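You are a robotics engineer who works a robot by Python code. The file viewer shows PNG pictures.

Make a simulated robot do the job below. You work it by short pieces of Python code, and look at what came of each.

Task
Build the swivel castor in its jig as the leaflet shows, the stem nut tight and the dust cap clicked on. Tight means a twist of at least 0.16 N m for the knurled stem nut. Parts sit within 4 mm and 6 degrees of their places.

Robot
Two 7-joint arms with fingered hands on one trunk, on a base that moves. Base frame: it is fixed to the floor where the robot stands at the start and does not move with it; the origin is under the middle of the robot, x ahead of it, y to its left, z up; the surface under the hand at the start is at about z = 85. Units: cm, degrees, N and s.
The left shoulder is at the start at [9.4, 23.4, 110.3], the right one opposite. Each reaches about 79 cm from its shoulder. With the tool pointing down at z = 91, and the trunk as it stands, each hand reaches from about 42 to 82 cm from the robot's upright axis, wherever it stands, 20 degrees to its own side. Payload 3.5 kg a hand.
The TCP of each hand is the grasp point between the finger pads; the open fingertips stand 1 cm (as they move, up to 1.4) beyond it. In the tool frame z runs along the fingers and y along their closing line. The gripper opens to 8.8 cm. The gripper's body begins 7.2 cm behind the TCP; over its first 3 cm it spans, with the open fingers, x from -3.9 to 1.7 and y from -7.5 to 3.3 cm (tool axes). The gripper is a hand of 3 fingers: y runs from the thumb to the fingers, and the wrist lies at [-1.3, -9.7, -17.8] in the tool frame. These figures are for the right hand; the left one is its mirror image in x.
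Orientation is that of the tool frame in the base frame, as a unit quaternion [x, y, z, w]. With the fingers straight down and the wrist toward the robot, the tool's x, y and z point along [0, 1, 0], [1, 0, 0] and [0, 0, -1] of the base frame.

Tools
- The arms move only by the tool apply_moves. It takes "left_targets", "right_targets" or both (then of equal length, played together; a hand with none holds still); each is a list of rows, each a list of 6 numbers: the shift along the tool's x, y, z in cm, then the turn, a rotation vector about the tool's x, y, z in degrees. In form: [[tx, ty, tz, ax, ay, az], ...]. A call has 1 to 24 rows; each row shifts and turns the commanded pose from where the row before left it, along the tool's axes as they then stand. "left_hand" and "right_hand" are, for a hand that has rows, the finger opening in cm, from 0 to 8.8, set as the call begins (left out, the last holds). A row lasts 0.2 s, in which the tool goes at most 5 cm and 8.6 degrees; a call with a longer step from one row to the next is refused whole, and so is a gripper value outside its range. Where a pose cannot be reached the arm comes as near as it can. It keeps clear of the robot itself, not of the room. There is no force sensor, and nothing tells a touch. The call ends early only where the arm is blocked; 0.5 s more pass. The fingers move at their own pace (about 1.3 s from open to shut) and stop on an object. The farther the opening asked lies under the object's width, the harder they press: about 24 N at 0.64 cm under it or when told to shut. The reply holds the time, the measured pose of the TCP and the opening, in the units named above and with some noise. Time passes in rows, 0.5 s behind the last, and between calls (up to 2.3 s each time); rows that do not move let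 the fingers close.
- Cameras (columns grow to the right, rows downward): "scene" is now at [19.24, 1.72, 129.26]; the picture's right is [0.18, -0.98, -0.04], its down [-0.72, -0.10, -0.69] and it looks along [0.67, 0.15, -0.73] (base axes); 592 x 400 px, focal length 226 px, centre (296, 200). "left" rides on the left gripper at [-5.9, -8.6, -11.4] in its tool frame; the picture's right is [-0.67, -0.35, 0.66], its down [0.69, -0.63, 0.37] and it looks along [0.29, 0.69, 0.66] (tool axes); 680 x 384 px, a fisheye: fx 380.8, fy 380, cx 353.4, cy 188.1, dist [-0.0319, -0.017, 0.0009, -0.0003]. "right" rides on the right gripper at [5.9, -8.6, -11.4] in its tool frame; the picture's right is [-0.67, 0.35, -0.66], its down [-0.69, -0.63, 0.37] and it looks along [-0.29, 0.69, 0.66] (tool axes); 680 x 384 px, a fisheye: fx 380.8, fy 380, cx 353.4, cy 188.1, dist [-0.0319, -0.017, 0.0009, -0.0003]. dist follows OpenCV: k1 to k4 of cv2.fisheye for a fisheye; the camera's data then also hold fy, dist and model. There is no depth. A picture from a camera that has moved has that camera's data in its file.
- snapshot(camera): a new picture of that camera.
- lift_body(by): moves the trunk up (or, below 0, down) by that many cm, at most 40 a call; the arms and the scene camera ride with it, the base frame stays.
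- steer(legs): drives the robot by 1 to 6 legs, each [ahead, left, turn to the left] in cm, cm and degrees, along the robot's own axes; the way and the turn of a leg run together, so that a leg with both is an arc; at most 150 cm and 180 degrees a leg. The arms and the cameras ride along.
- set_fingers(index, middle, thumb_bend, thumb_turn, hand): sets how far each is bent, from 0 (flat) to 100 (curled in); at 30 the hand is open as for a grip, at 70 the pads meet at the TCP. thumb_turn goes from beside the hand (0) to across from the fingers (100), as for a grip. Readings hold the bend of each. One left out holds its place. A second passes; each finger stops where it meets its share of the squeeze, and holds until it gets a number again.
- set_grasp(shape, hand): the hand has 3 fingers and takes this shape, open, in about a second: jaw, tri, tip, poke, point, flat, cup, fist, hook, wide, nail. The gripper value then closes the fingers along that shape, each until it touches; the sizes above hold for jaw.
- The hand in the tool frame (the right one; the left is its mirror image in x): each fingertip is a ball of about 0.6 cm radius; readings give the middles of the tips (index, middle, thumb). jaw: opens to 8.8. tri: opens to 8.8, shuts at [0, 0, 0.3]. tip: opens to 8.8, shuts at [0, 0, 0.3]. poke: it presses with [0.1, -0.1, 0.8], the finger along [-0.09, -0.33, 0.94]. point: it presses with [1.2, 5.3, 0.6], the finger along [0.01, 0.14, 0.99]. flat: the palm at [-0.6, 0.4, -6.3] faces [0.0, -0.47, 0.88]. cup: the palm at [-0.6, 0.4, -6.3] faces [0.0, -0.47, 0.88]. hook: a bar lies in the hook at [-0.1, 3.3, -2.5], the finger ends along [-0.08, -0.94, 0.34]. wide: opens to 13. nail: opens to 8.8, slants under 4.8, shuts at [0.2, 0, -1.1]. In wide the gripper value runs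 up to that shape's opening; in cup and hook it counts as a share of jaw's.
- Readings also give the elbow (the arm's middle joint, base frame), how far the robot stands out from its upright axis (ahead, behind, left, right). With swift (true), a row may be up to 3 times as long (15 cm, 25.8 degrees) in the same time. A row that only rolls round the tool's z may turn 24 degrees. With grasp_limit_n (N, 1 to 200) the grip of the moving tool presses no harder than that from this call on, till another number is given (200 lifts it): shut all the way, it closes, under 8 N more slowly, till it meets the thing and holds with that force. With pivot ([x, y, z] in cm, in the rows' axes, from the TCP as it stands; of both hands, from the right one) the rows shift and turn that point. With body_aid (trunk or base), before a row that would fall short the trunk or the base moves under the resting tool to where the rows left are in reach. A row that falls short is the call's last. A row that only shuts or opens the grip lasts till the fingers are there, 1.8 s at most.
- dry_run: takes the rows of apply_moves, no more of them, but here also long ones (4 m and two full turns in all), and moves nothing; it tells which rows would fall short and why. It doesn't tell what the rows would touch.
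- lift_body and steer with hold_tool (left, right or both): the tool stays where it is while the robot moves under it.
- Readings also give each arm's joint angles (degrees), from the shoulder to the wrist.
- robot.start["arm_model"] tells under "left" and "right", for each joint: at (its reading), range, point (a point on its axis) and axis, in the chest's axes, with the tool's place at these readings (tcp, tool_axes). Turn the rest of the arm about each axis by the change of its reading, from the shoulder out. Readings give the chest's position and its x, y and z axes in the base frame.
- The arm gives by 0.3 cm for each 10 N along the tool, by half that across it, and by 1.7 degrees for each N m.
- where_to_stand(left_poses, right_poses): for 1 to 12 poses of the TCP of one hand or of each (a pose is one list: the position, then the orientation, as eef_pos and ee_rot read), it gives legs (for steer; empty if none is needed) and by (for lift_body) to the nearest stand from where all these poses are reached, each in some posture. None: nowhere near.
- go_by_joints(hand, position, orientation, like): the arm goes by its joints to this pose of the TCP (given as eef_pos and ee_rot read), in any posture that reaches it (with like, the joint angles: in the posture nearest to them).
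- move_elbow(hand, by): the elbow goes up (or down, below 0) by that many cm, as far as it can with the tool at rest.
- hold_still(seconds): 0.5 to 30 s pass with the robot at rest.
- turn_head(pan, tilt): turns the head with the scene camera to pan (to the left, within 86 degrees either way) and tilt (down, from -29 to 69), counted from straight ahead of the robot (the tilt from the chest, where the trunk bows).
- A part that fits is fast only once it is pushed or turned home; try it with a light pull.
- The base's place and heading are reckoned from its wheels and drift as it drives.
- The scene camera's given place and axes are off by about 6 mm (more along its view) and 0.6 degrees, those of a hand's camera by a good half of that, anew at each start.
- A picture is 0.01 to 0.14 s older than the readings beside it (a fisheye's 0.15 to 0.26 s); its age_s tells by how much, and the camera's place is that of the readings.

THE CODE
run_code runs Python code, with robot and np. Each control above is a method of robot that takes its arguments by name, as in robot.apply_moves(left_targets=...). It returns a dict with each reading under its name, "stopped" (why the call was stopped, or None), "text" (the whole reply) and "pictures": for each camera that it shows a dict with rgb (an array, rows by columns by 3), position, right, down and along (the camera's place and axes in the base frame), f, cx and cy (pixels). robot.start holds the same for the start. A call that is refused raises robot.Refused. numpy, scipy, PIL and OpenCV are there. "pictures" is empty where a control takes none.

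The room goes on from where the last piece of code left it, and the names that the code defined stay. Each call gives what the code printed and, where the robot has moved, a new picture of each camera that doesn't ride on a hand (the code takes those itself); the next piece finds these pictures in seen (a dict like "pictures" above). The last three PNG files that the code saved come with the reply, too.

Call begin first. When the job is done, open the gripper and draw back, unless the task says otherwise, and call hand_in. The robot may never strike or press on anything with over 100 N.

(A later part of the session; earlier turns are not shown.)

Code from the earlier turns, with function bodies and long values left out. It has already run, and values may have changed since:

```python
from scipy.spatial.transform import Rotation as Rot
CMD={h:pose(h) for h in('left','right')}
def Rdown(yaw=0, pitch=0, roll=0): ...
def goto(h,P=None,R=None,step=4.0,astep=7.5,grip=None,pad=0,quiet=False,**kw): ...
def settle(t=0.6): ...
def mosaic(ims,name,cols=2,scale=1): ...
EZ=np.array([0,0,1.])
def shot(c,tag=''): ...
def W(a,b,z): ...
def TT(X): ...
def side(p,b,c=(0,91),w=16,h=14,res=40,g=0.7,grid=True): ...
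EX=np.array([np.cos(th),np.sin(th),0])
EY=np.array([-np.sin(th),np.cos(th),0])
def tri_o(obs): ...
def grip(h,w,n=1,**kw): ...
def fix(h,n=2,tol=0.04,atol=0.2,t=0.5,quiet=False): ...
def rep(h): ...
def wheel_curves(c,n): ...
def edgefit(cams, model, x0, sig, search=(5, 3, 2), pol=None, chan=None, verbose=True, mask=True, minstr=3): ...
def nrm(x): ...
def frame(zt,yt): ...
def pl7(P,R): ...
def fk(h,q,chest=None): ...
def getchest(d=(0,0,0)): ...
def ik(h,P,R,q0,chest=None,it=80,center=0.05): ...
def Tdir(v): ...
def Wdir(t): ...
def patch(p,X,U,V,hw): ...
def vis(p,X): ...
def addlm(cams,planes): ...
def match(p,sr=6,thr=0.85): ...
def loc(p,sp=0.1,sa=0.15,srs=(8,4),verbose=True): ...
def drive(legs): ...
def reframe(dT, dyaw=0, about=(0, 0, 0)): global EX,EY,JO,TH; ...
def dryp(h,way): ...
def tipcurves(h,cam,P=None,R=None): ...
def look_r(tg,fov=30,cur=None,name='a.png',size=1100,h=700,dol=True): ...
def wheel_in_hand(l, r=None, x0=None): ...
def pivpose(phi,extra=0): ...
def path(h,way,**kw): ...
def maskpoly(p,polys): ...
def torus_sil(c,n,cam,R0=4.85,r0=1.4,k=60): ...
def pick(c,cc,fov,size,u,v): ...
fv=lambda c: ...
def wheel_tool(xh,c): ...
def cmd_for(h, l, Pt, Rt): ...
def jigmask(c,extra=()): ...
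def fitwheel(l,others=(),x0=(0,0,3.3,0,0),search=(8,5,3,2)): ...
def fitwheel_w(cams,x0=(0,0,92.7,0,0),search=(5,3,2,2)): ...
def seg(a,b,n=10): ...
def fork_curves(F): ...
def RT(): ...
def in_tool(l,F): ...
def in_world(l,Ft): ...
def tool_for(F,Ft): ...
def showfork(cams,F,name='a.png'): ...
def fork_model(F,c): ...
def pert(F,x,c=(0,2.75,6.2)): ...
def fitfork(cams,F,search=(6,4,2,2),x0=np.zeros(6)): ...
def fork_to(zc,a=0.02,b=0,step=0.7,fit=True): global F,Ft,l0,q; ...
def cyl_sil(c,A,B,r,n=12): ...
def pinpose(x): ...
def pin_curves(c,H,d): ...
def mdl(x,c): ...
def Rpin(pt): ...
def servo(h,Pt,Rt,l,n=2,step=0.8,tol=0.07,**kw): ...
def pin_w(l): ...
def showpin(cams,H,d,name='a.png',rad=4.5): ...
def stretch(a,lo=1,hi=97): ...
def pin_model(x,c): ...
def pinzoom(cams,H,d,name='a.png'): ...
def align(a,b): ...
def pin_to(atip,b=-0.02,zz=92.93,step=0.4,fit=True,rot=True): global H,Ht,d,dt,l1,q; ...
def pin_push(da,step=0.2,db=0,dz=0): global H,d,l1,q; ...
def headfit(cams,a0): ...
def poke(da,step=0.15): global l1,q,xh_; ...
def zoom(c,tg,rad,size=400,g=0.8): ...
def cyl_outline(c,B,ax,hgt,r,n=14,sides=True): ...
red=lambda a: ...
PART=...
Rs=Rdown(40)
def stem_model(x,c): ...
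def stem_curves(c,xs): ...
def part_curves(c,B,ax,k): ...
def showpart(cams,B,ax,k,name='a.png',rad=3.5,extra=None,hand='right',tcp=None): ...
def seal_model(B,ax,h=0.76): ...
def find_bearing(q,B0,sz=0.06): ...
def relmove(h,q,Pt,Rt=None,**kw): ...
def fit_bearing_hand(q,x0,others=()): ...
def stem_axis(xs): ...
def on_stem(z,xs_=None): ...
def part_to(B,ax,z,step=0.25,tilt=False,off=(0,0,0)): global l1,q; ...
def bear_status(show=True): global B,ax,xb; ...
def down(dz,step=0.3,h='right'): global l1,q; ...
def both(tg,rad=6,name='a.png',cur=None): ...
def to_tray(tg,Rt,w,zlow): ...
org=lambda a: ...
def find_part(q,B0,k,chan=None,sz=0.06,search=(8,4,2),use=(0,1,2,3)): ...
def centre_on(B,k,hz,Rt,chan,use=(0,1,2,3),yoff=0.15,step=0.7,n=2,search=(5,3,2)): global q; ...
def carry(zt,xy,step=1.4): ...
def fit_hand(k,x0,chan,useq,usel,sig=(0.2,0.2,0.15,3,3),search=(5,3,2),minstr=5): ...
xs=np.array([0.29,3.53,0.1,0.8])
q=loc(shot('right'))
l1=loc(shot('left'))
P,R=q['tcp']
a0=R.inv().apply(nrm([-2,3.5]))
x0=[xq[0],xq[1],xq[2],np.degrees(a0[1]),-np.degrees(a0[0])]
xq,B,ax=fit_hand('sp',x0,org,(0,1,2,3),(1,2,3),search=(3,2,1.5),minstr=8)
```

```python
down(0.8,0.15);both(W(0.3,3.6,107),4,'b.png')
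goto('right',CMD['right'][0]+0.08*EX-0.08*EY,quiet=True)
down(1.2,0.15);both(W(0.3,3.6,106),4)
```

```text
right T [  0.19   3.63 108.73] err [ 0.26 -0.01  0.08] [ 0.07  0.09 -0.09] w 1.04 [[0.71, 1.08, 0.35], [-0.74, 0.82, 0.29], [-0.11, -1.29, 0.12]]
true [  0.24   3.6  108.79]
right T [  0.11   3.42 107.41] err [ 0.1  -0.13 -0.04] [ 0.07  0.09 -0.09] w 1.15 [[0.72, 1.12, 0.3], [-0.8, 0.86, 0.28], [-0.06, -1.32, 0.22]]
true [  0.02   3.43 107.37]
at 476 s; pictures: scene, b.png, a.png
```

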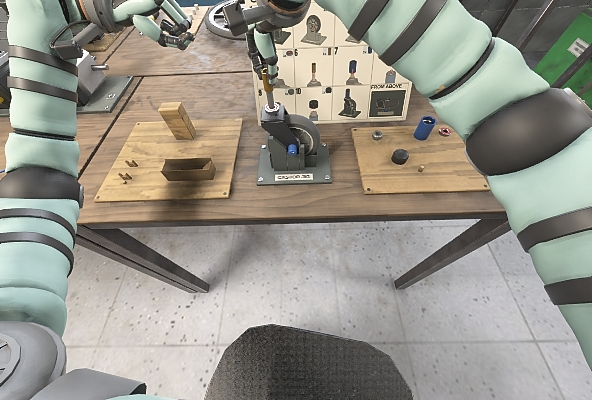

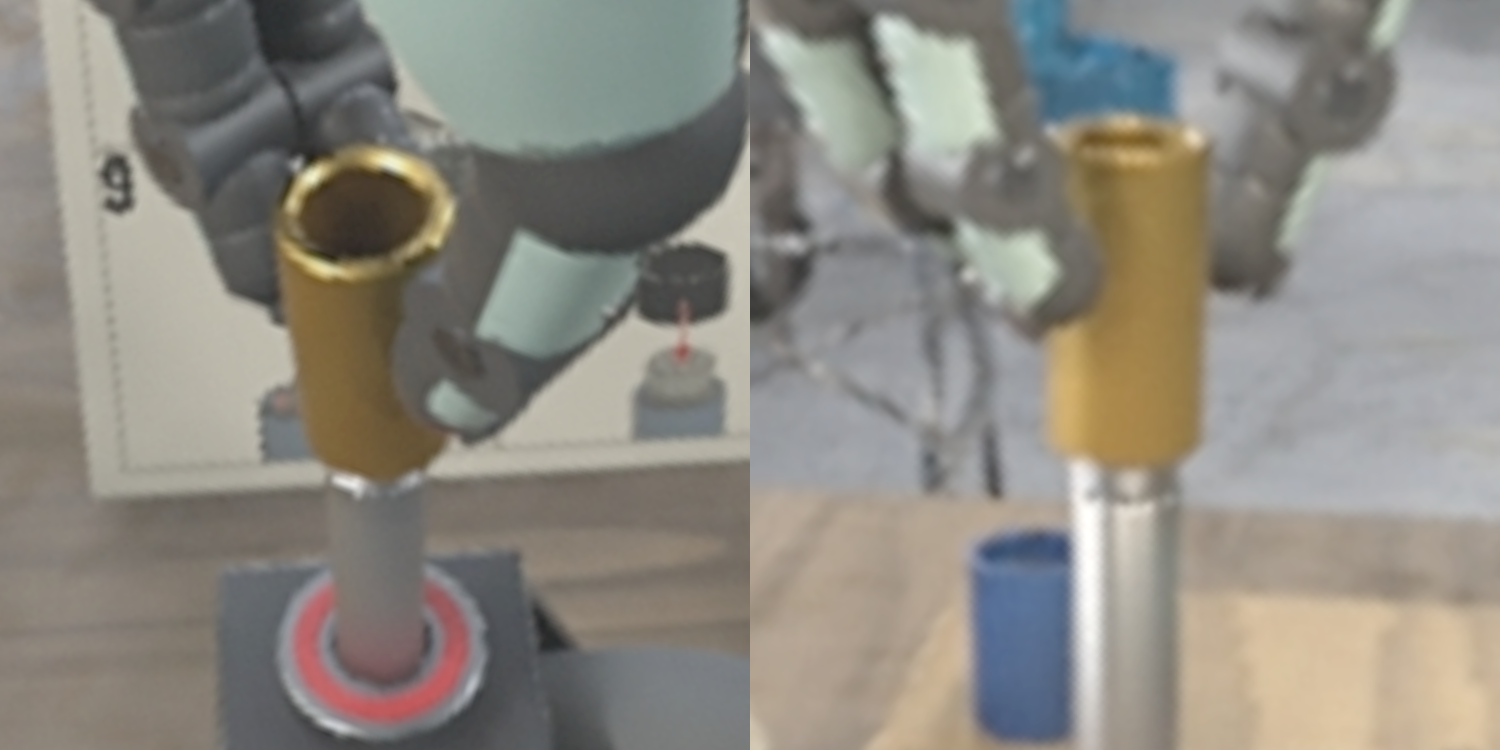

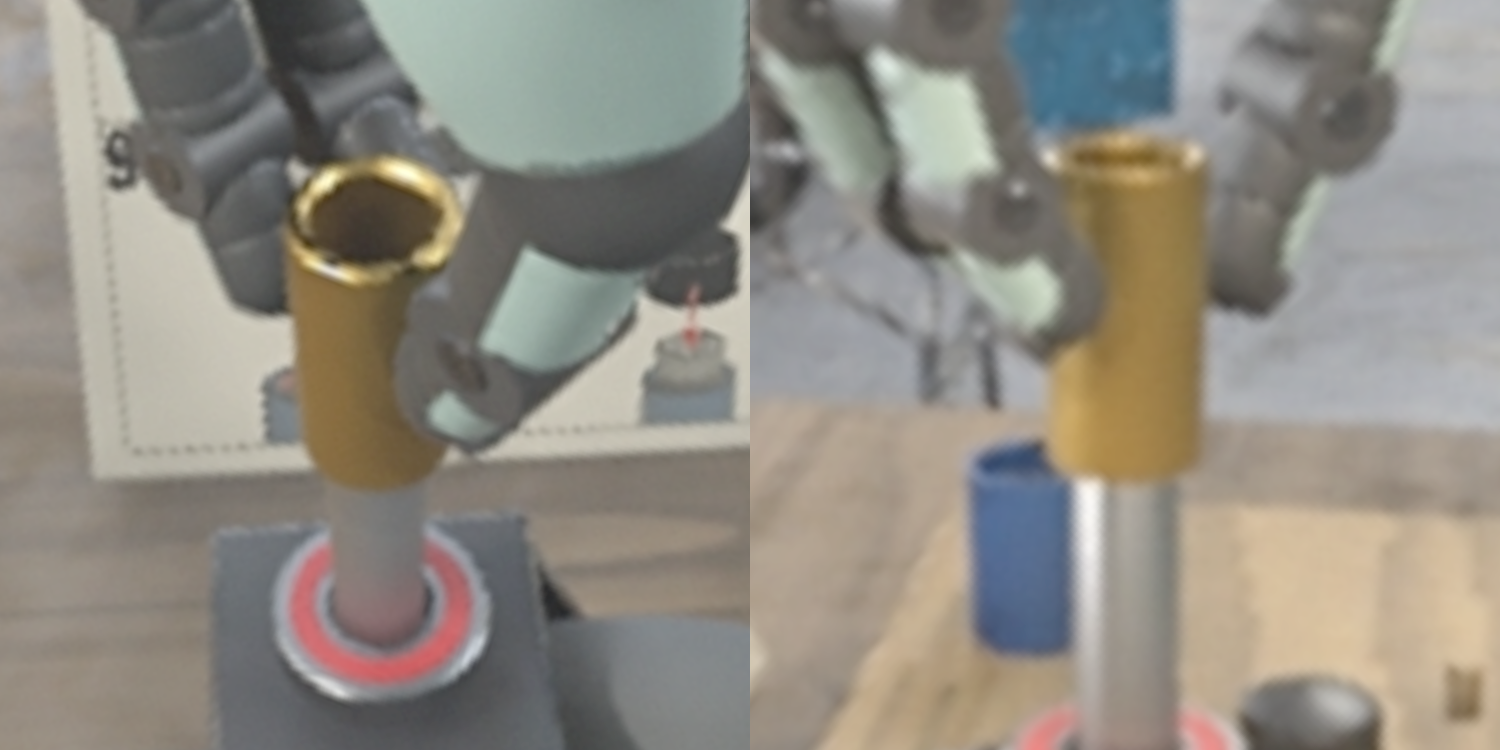

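```python
goto('right',CMD['right'][0]+0.06*EX,quiet=True)
down(3.3,0.25);both(W(0.3,3.6,104),4,'b.png')
grip('right',3.4);settle()
goto('right',CMD['right'][0]+[0,0,6],step=1.2);settle()
q=loc(shot('right'));l1=loc(shot('left'))
x=edgefit([q,l1],lambda x,c:[(p_,0) for p_ in part_curves(c,W(*x[:3]),nrm(x[3:5]),'sp')[1:]],list(TT(on_stem(101.53)))+[0,0.8],[0.1,0.1,0.2,1,1],search=(3,2),chan=org,minstr=8)
showpart([q,l1],W(*x[:3]),nrm(x[3:5]),'sp',extra=lambda v:stem_curves(v,xs),rad=4.5)
```

```text
right T [  0.27   3.41 104.17] err [ 0.2  -0.1   0.02] [ 0.07  0.09 -0.09] w 1.16 [[0.72, 1.12, 0.3], [-0.8, 0.86, 0.28], [-0.06, -1.32, 0.22]]
true [  0.27   3.34 104.22]
right at [ 51.83  14.03 110.18] err [0.23 0.01 0.03] [ 0.05  0.1  -0.09] w 3.29
loc n 78 med 0.12 dTCP [ 0.05  0.01 -0.02] drot [-0.01 -0.09 -0.11]
loc n 67 med 0.12 dTCP [0.04 0.09 0.04] drot [ 0.17  0.11 -0.12]
fit [  0.33   3.54 101.3    0.16   0.63] n 46 med 0.28
at 484 s; pictures: scene, b.png, a.png
```

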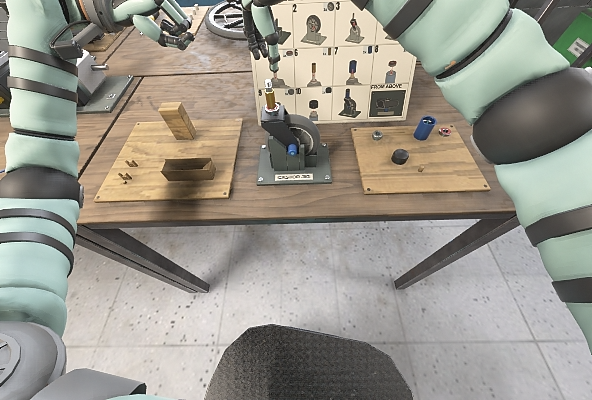

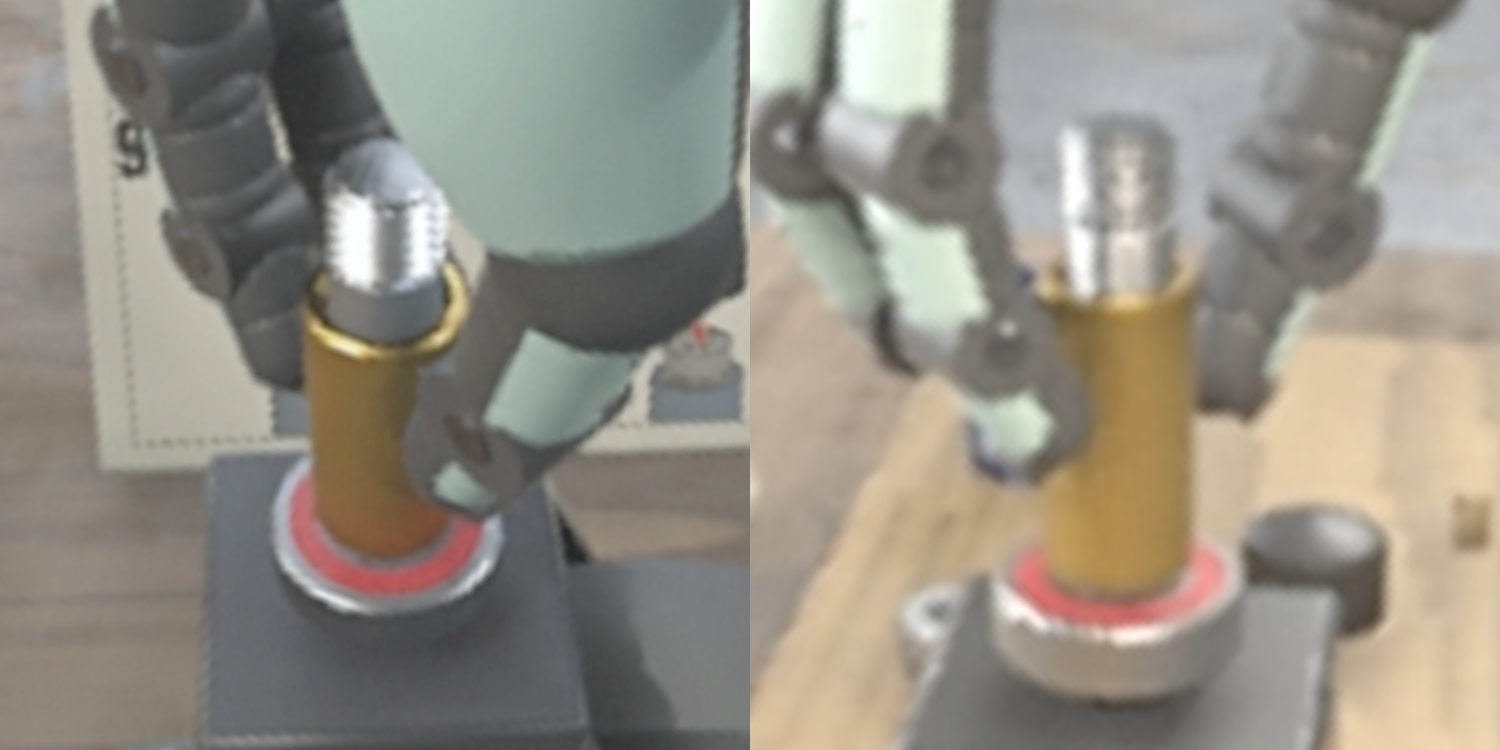

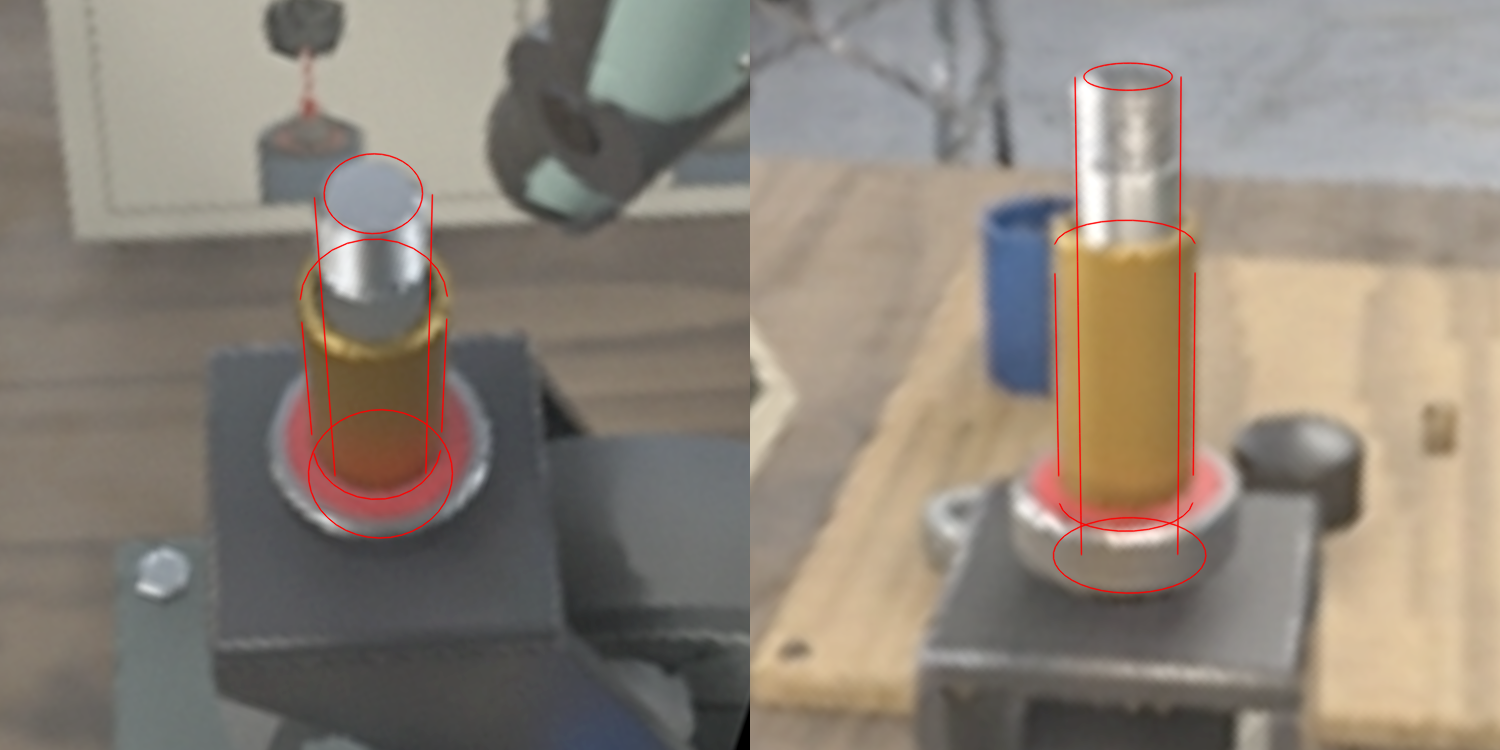

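```python
blu=lambda a:a[...,2]-a[...,0]
xs=np.array([0.31,3.52,0.15,0.65])
ho=W(*PART['ho'][:2],85.97);Rh=Rdown(10)
to_tray(ho,Rh,5.4,92.8)
q=shot('right');B=find_part(q,ho,'ho',blu,use=(0,1,2,3),search=(5,3,2))
B=centre_on(B,'ho',3.8,Rh,blu,use=(0,1,2,3),yoff=0.05);rep('right')
o=showpart([q],B,EZ,'ho',tcp=q['tcp'],name=None,rad=4.5)
grip('right',0,grasp_limit_n=7);settle();rep('right')
q=shot('right');o+=showpart([q],B,EZ,'ho',tcp=q['tcp'],name=None,rad=4.5)
mosaic(o,'a.png')
```

```text
right at [ 65.79 -21.2   92.93] err [ 0.03 -0.12  0.13] [ 0.32  0.03 -0.18] w 5.31
fit [-0.05 -0.15  0.06] n 40 med 0.25
ho [  7.65 -33.71  86.03] rel [-0.08 -0.06  6.93]
fit [-0.02  0.07  0.02] n 38 med 0.27
ho [  7.63 -33.64  86.06] rel [0.11 0.11 3.5 ]
fit [0.1  0.02 0.01] n 37 med 0.25
ho [  7.73 -33.62  86.07] rel [0.06 0.01 3.86]
right T [  7.73 -33.67  89.93] err [ 0.07 -0.17 -0.04] [-0.07  0.09 -0.07] w 5.31 [[0.8, 3.38, 0.27], [-0.79, 3.32, 0.32], [0.05, -3.41, 0.37]]
right T [  7.73 -33.66  89.91] err [ 0.08 -0.16 -0.06] [-0.    0.   -0.07] w 3.08 [[0.71, 1.87, 0.33], [-0.81, 1.87, 0.32], [0.04, -2.43, 0.24]]
at 495 s; pictures: scene, a.png
```

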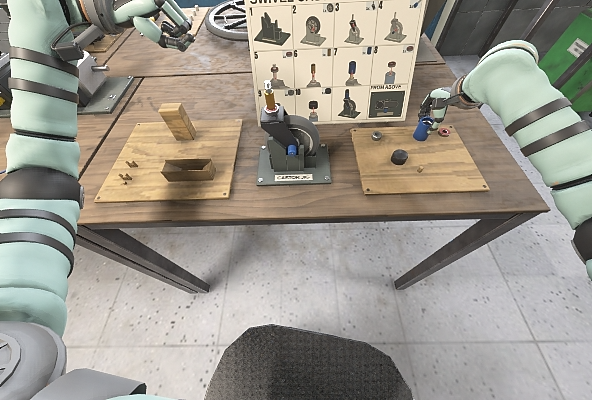

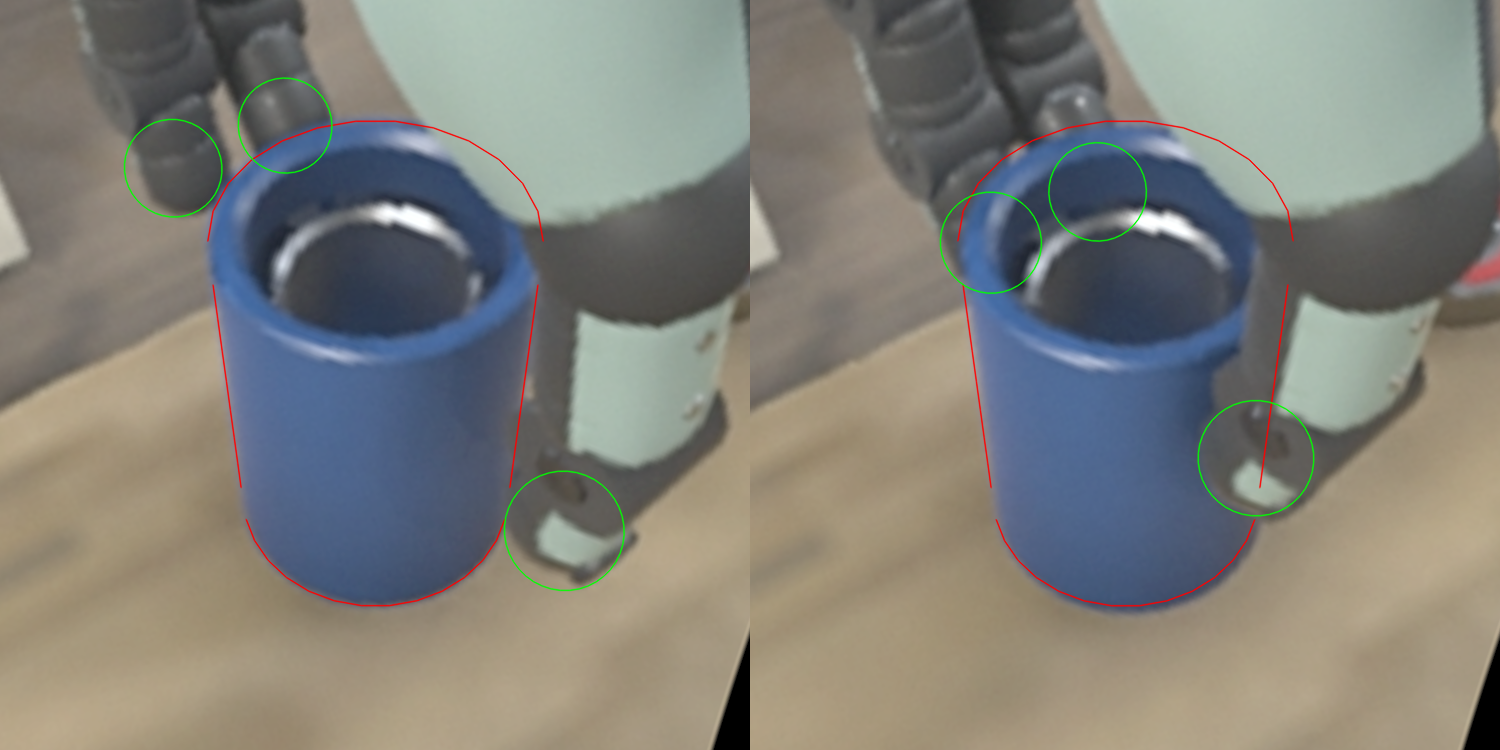

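```python
carry(111.6,(0.0,-0.05))
q=loc(shot('right'));l1=loc(shot('left'))
xq,B,ax=fit_hand('ho',[0.0,-0.08,3.88,0,0],blu,(0,1,2,3),(0,1,2,3))
```

```text
right T [  0.46   3.37 111.6 ] err [ 0.28 -0.25  0.  ] [-0.09  0.07 -0.57] w 2.9 [[0.71, 1.87, 0.33], [-0.8, 1.92, 0.38], [-0.08, -2.38, 0.18]]
loc n 69 med 0.1 dTCP [ 0.05 -0.01 -0.02] drot [ 0.01 -0.13 -0.13]
loc n 66 med 0.12 dTCP [0.05 0.1  0.03] drot [ 0.16  0.12 -0.13]
fit [ 0.07 -0.2   3.94  1.66  1.08] n 68 med 0.27
ho bottom [  0.31   3.33 107.64] tilt [ 1.92 -0.06] off [-0.02 -0.27]
at 506 s; pictures: scene, a.png
```

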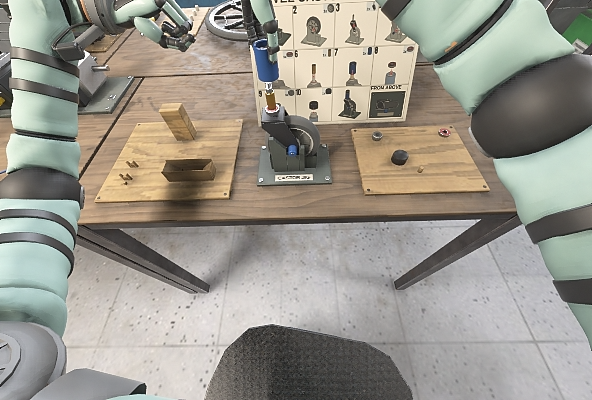

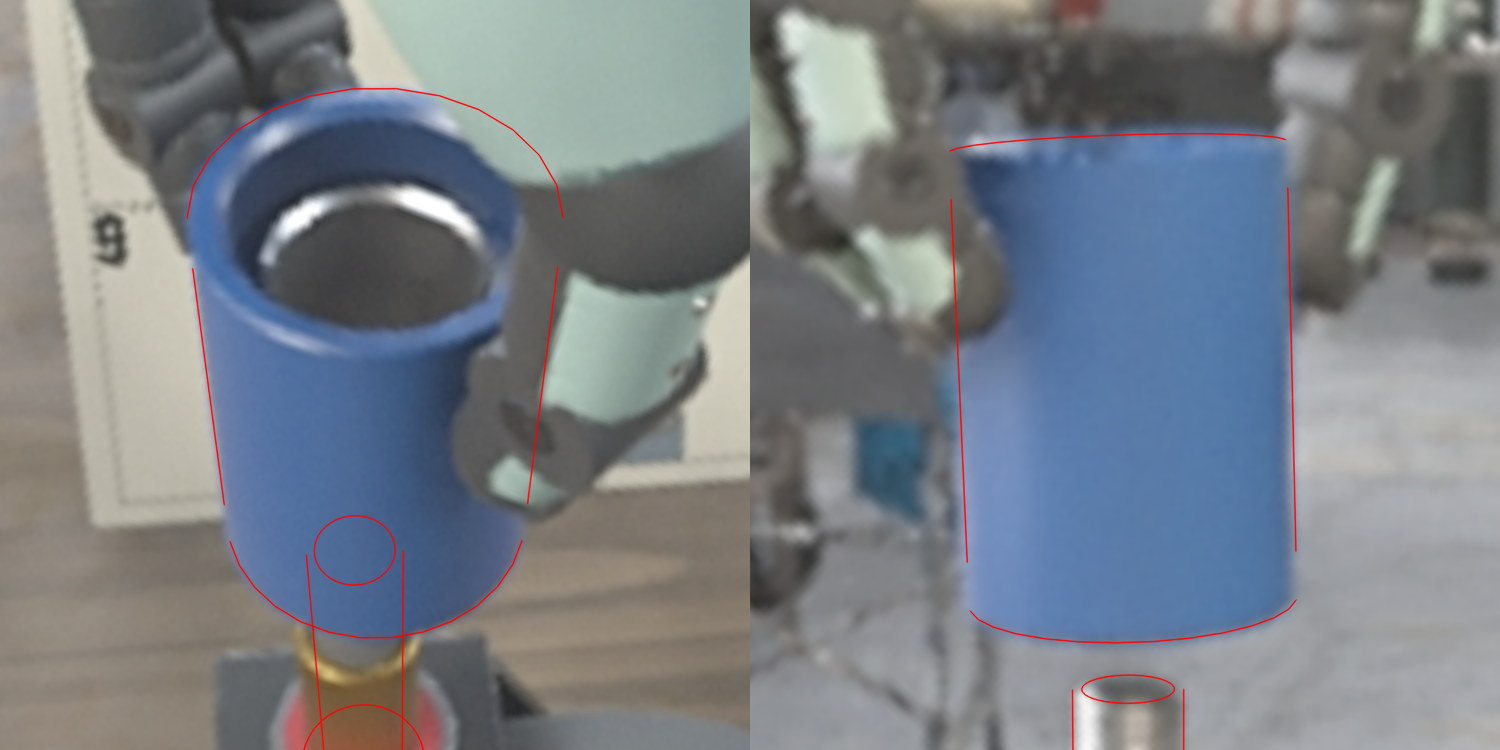

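```python
part_to(B,ax,106.6,tilt=True,step=0.3)
xq,B,ax=fit_hand('ho',xq,blu,(0,1,2,3),(0,1,2,3))
part_to(B,ax,102.1,step=0.35)
xq,B,ax=fit_hand('ho',xq,blu,(0,1,2,3),(0,1,2,3))
```

```text
right T [  0.51   3.76 110.47] err [ 0.43 -0.17 -0.1 ] [ 0.13  0.35 -0.44] w 2.9 [[0.71, 1.87, 0.33], [-0.8, 1.92, 0.38], [-0.08, -2.38, 0.18]]
fit [ 0.11 -0.3   3.82  1.31  1.18] n 71 med 0.36
ho bottom [  0.36   3.61 106.57] tilt [0.16 0.22] off [0.04 0.03]
right T [  0.35   3.73 106.06] err [ 0.32 -0.13 -0.04] [ 0.13  0.35 -0.44] w 2.81 [[0.71, 1.87, 0.33], [-0.8, 1.92, 0.38], [-0.02, -2.34, 0.3]]
fit [-0.01 -0.2   3.9   0.86  1.52] n 70 med 0.21
ho bottom [  0.31   3.64 102.04] tilt [-0.01 -0.26] off [-0.01  0.11]
at 511 s; pictures: scene, a.png
```

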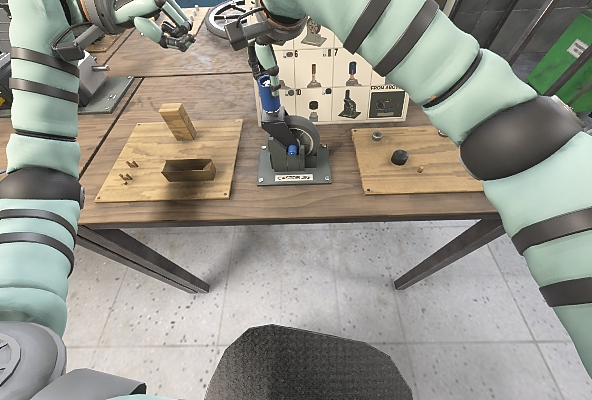

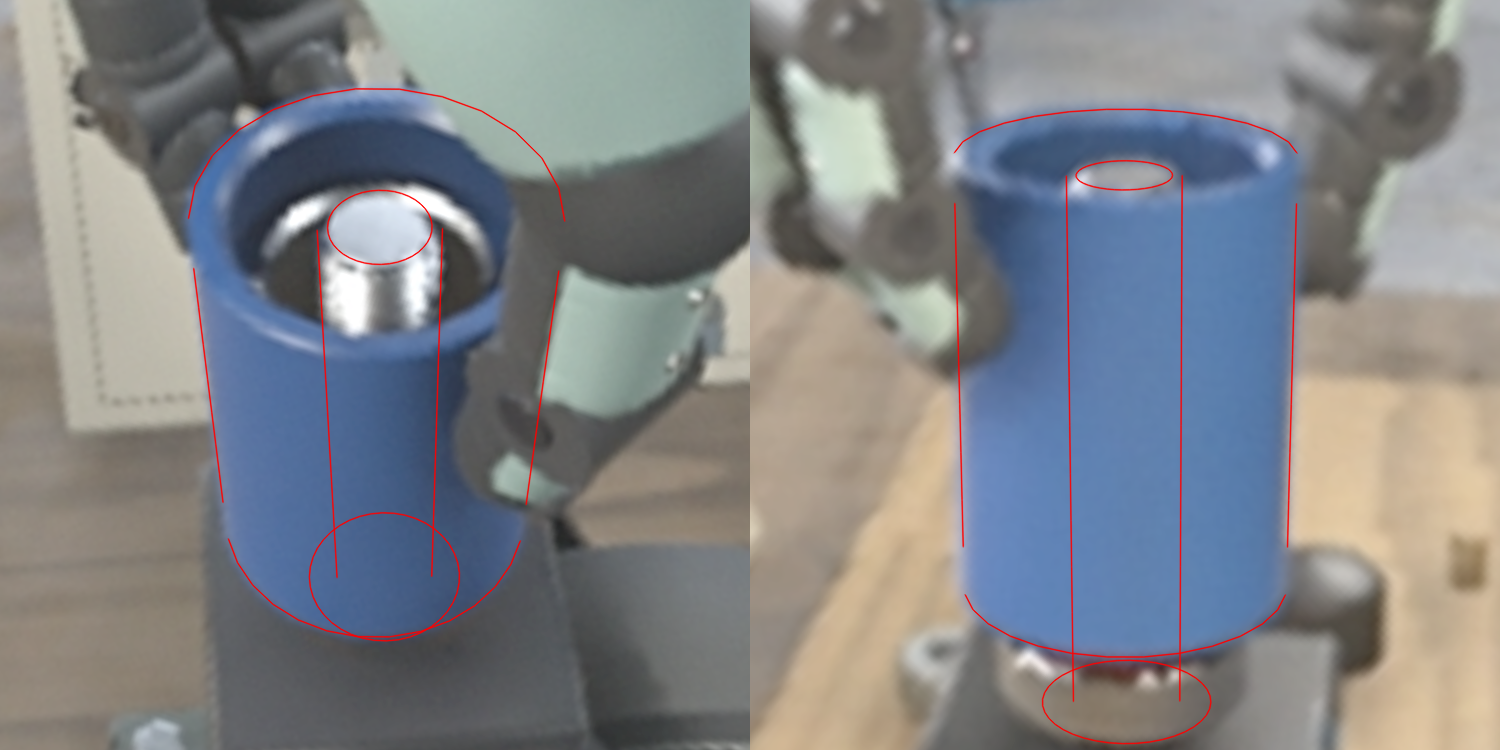

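```python
part_to(B,ax,101.75,step=0.15)
xq,B,ax=fit_hand('ho',xq,blu,(0,1,2,3),(0,1,2,3))
part_to(B,ax,100.8,step=0.12)
xq,B,ax=fit_hand('ho',xq,blu,(0,1,2,3),(0,1,2,3))
```

```text
right T [  0.33   3.6  105.85] err [ 0.29 -0.14  0.04] [ 0.13  0.35 -0.44] w 2.81 [[0.71, 1.87, 0.33], [-0.8, 1.92, 0.38], [-0.02, -2.34, 0.3]]
fit [ 0.07 -0.14  4.04  0.79  1.59] n 71 med 0.31
ho bottom [  0.26   3.56 101.77] tilt [-0.01 -0.35] off [-0.05  0.03]
right T [  0.38   3.55 104.76] err [ 0.3  -0.16 -0.08] [ 0.13  0.35 -0.44] w 2.86 [[0.71, 1.87, 0.33], [-0.8, 1.92, 0.38], [0.03, -2.4, 0.2]]
fit [ 0.12 -0.16  3.9   1.09  1.66] n 69 med 0.28
ho bottom [  0.28   3.53 100.86] tilt [ 0.23 -0.27] off [-0.03  0.01]
at 515 s; pictures: scene, a.png
```

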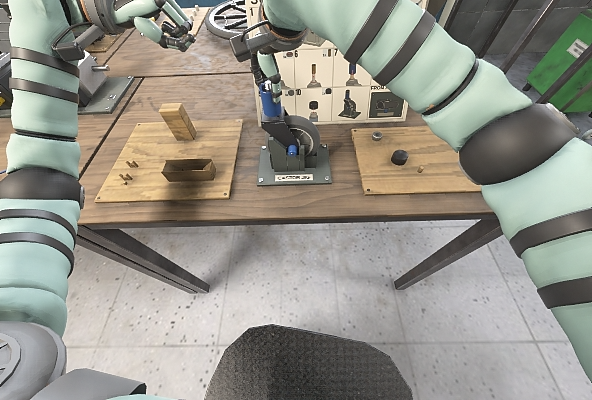

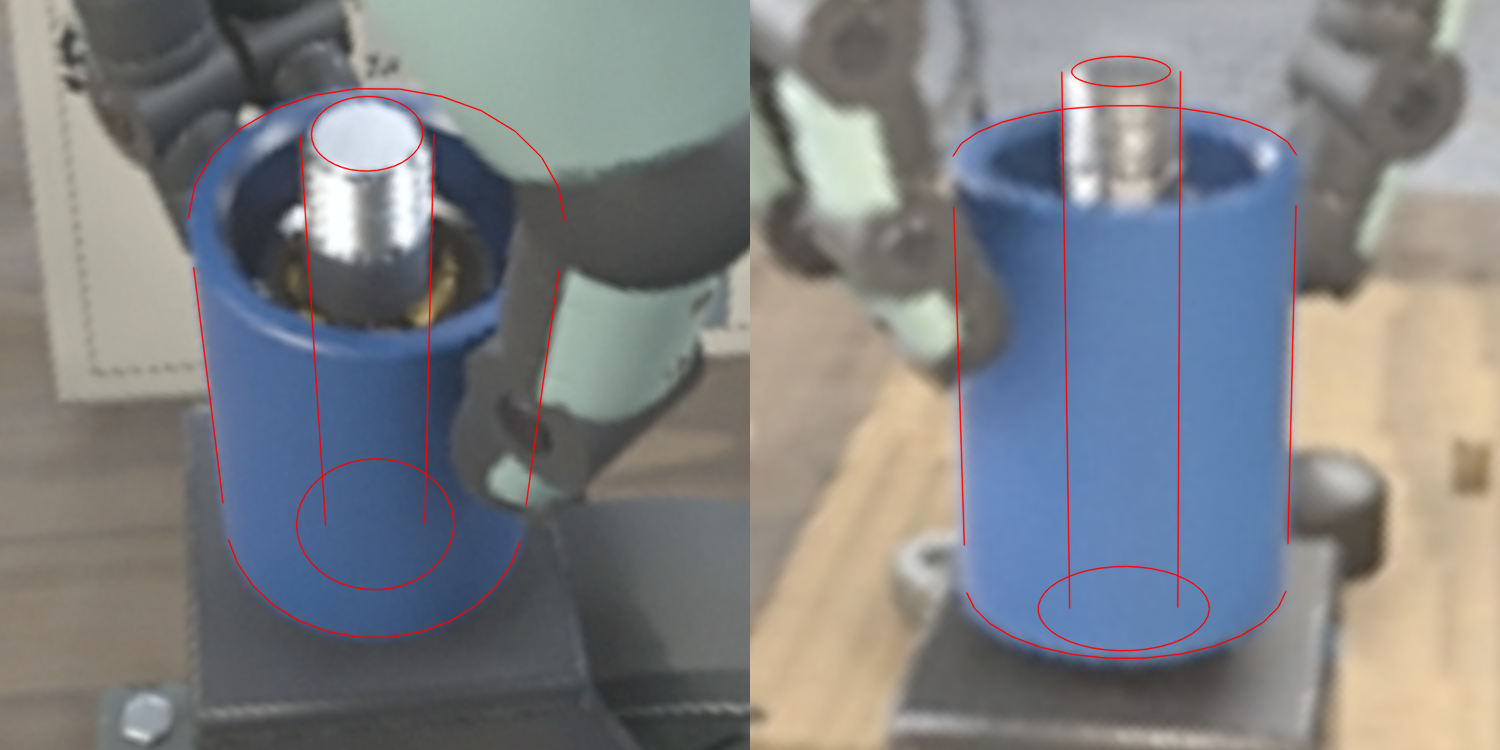

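```python
down(0.35,0.1)
xq,B,ax=fit_hand('ho',xq,blu,(0,1,2,3),(0,1,2,3))
grip('right',5.0);settle()
goto('right',CMD['right'][0]+[0,0,5.5],step=1.2);settle()
q=loc(shot('right'));l1=loc(shot('left'))
x=edgefit([q,l1],lambda x,c:[(p_,0) for p_ in part_curves(c,W(*x[:3]),nrm(x[3:5]),'ho')],list(TT(on_stem(100.75)))+[0,0.5],[0.1,0.1,0.2,1,1],search=(3,2),chan=blu,minstr=8)
xho=x
showpart([q,l1],W(*x[:3]),nrm(x[3:5]),'ho',extra=lambda v:stem_curves(v,xs),rad=4.5)
```

```text
right T [  0.39   3.63 104.64] err [ 0.3  -0.07  0.15] [ 0.13  0.35 -0.44] w 2.95 [[0.71, 1.87, 0.33], [-0.8, 1.92, 0.38], [0.03, -2.4, 0.2]]
true [  0.34   3.6  104.54]
fit [ 0.07 -0.14  3.77  1.83  0.91] n 70 med 0.38
ho bottom [  0.28   3.55 100.77] tilt [0.52 0.78] off [-0.03  0.03]
right at [ 51.75  14.04 109.86] err [ 0.17 -0.18 -0.13] [ 0.07  0.37 -0.44] w 4.82
loc n 70 med 0.12 dTCP [ 0.07 -0.1  -0.02] drot [ 0.04 -0.09 -0.1 ]
loc n 66 med 0.12 dTCP [0.03 0.09 0.04] drot [ 0.17  0.09 -0.12]
fit [  0.27   3.52 100.76   0.57   0.92] n 85 med 0.27
at 521 s; pictures: scene, a.png
```

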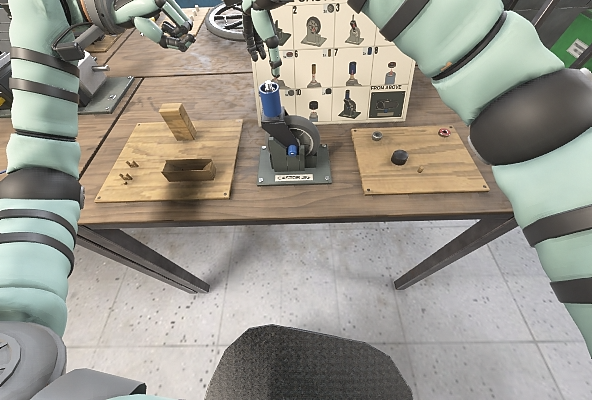

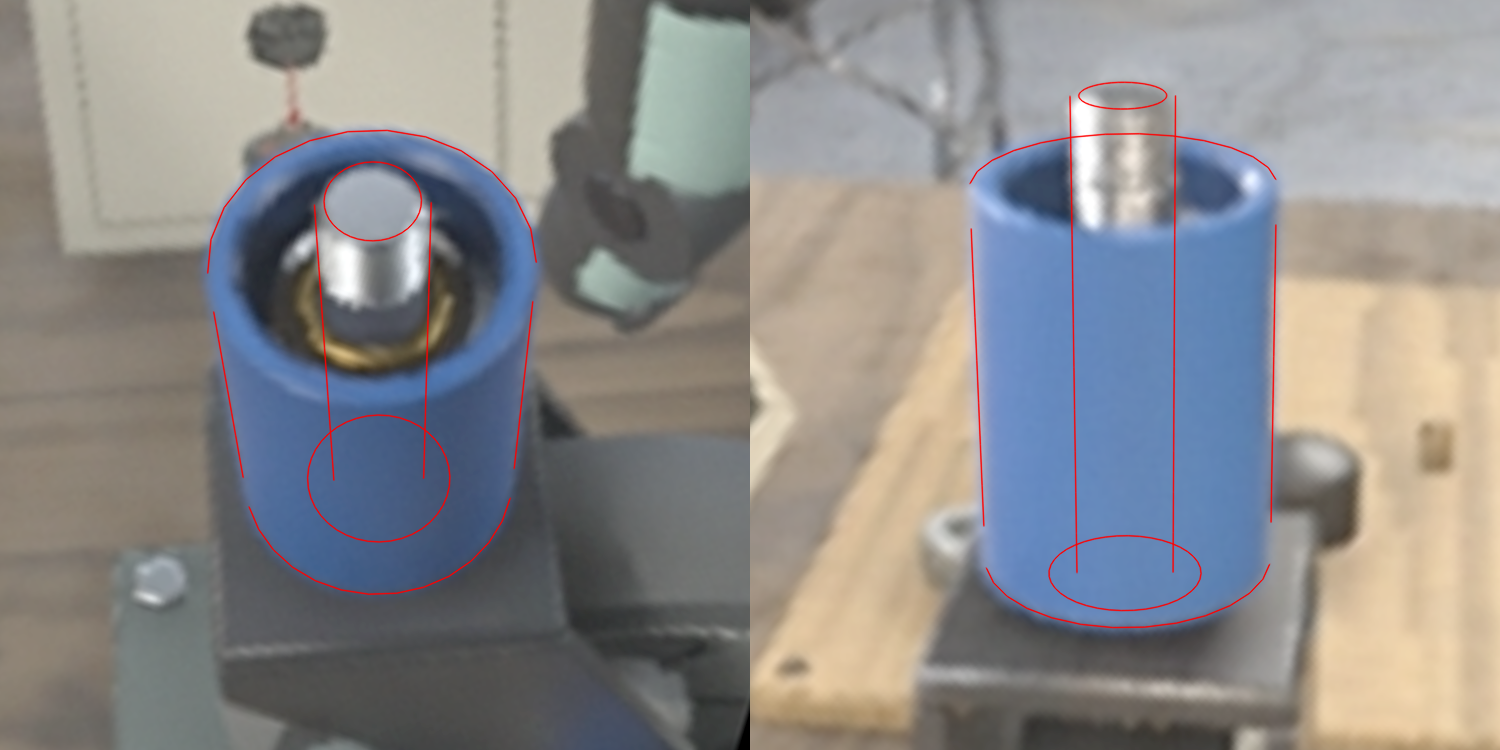

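```python
b2=W(*PART['b2'][:2],85.97);Rb2=Rdown(-5)
print(dryp('right',[(W(0,-12,111),Rdown(30)),(b2+[0,0,14],Rb2),(b2+[0,0,1],Rb2)]))
to_tray(b2,Rb2,4.2,89.5)
q=shot('right');B=find_bearing(q,b2);print(TT(B))
for hz in (1.7,1.0):
    relmove('right',q,B+[0,0,hz]-Rb2.apply([0,0.1,0]),Rb2,step=0.4)
    q=shot('right');B=find_bearing(q,B);print(TT(B),'rel',q['tcp'][1].inv().apply(B-q['tcp'][0]))
rep('right')
showpart([q],B,EZ,'b2',tcp=q['tcp'])
```

```text
every row is in reach
right fingertips at the last pose, as now bent (base frame): [[70.8, -26.9, 86.5], [70.7, -28.4, 86.5], [64.5, -27.1, 86.7]]
right at [ 67.57 -27.32  89.38] err [-0.06 -0.06 -0.12] [-0.07  0.25 -0.43] w 4.23
[  8.46 -40.07  86.01]
[  8.38 -40.04  86.05] rel [-0.01 -0.09  1.6 ]
[  8.44 -40.17  86.08] rel [-0.03  0.3   1.  ]
right T [  8.16 -40.06  87.08] err [-0.09 -0.1  -0.1 ] [-0.22  0.13 -0.4 ] w 4.23 [[0.74, 2.69, 0.37], [-0.79, 2.66, 0.29], [0.08, -2.8, 0.21]]
at 530 s; pictures: scene, a.png
```

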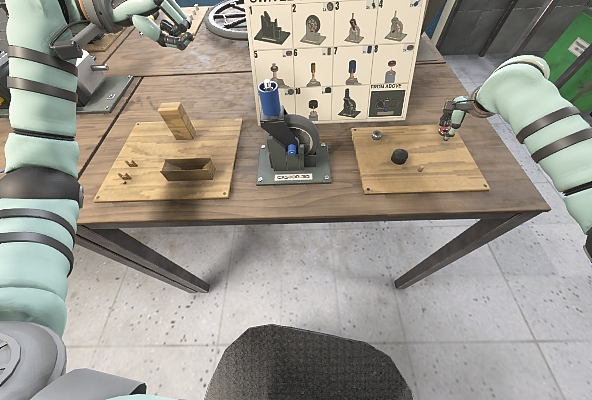

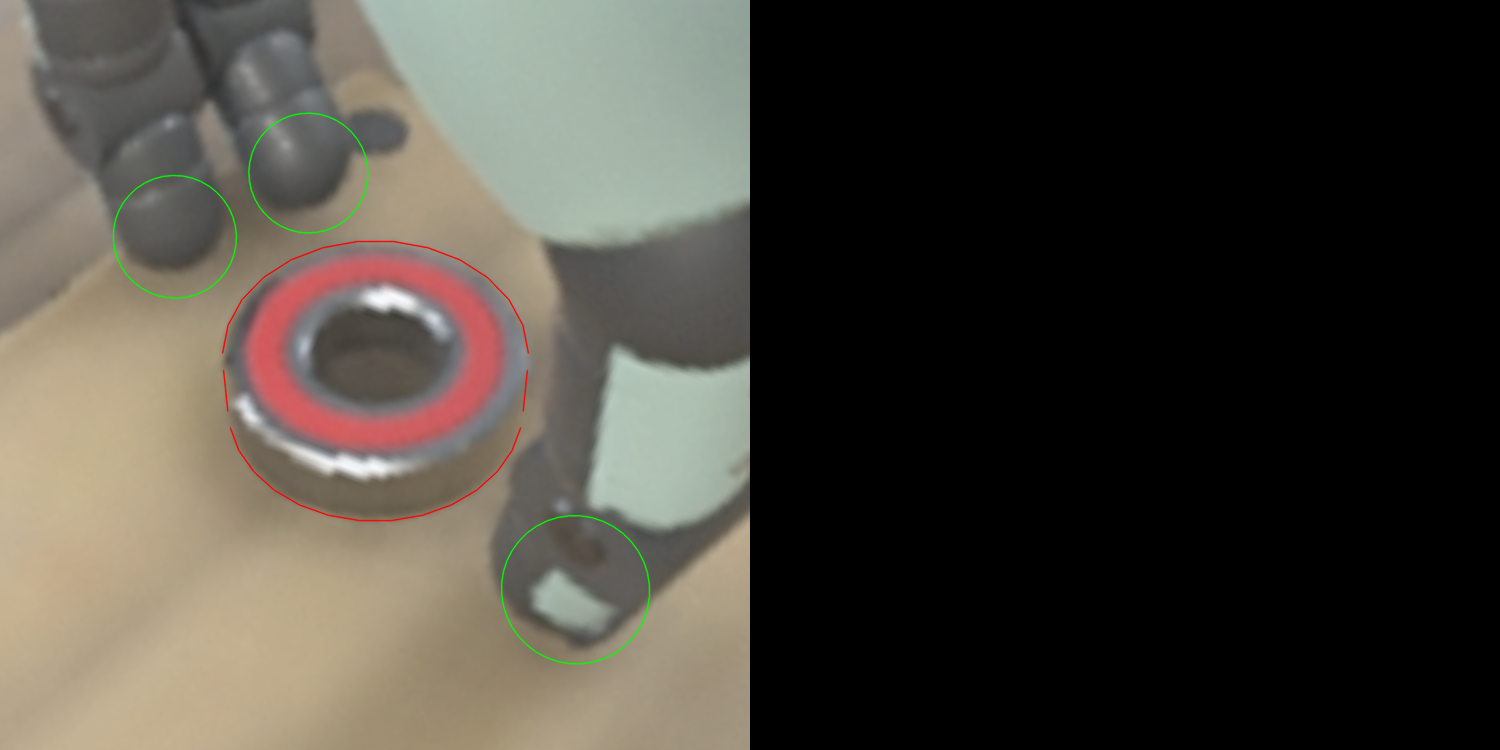

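```python
grip('right',0,grasp_limit_n=6);settle();rep('right')
q=shot('right');B=find_bearing(q,B);print(TT(B),'rel',q['tcp'][1].inv().apply(B-q['tcp'][0]))
o=showpart([q],B,EZ,'b1',tcp=q['tcp'],name=None)
goto('right',CMD['right'][0]+[0,0,1.6],step=0.4);settle();rep('right')
q=shot('right');xb,B,ax=fit_bearing_hand(q,[0,0.2,1.0,0,0]);o+=showpart([q],B,ax,'b1',tcp=q['tcp'],name=None)
mosaic(o,'a.png')
```

```text
right T [  8.11 -40.04  87.06] err [-0.13 -0.09 -0.12] [-0.32  0.07 -0.4 ] w 2.0 [[0.79, 1.37, 0.41], [-0.7, 1.43, 0.25], [0.01, -2.0, 0.21]]
[  8.18 -40.1   86.07] rel [-0.03  0.08  0.99]
right at [ 67.31 -27.28  88.75] err [-0.13 -0.01 -0.03] [-0.24  0.09 -0.4 ] w 2.04
right T [  8.13 -39.95  88.78] err [-0.12  0.   -0.  ] [-0.22  0.13 -0.4 ] w 1.99 [[0.79, 1.37, 0.41], [-0.7, 1.43, 0.25], [0.01, -2.0, 0.21]]
fit [-0.15  0.02  1.38 -1.18 -1.52] n 48 med 0.19
at 534 s; pictures: scene, a.png
```

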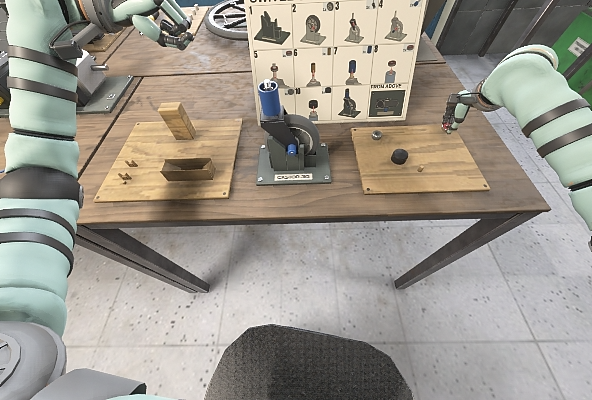

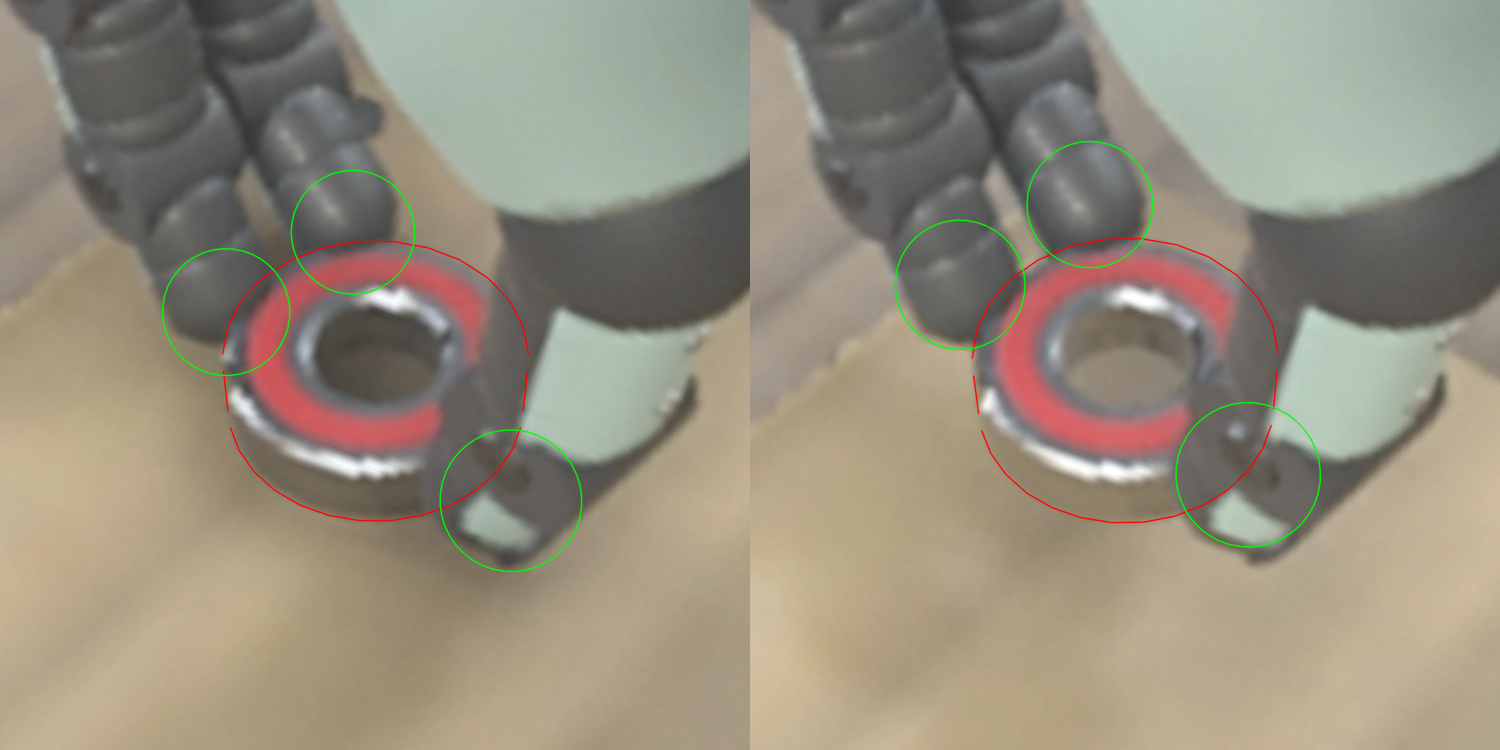

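```python
carry(108.8,(-0.1,0.05),step=1.3)
q=loc(shot('right'));l1=loc(shot('left'));bear_status()
```

```text
right T [  0.4    3.45 108.72] err [ 0.37 -0.17 -0.08] [-0.19  0.13 -0.67] w 0.0 [[0.76, 0.15, 0.25], [-0.81, 0.23, 0.31], [-0.03, -0.3, 0.19]]
loc n 66 med 0.12 dTCP [-0.08  0.   -0.  ] drot [-0.   -0.1  -0.09]
loc n 66 med 0.13 dTCP [0.04 0.11 0.03] drot [ 0.16  0.1  -0.13]
numpy/_core/fromnumeric.py:3860: RuntimeWarning: Mean of empty slice.
  return _methods._mean(a, axis=axis, dtype=dtype,
numpy/_core/_methods.py:144: RuntimeWarning: invalid value encountered in scalar divide
  ret = ret.dtype.type(ret / rcount)
fit [-0.15  0.02  1.38 -1.18 -1.52] n 0 med nan
bearing [  0.41   3.33 107.34] [-1.74  0.95] off [ 0.08 -0.27  0.  ]
at 546 s; pictures: scene, a.png
```

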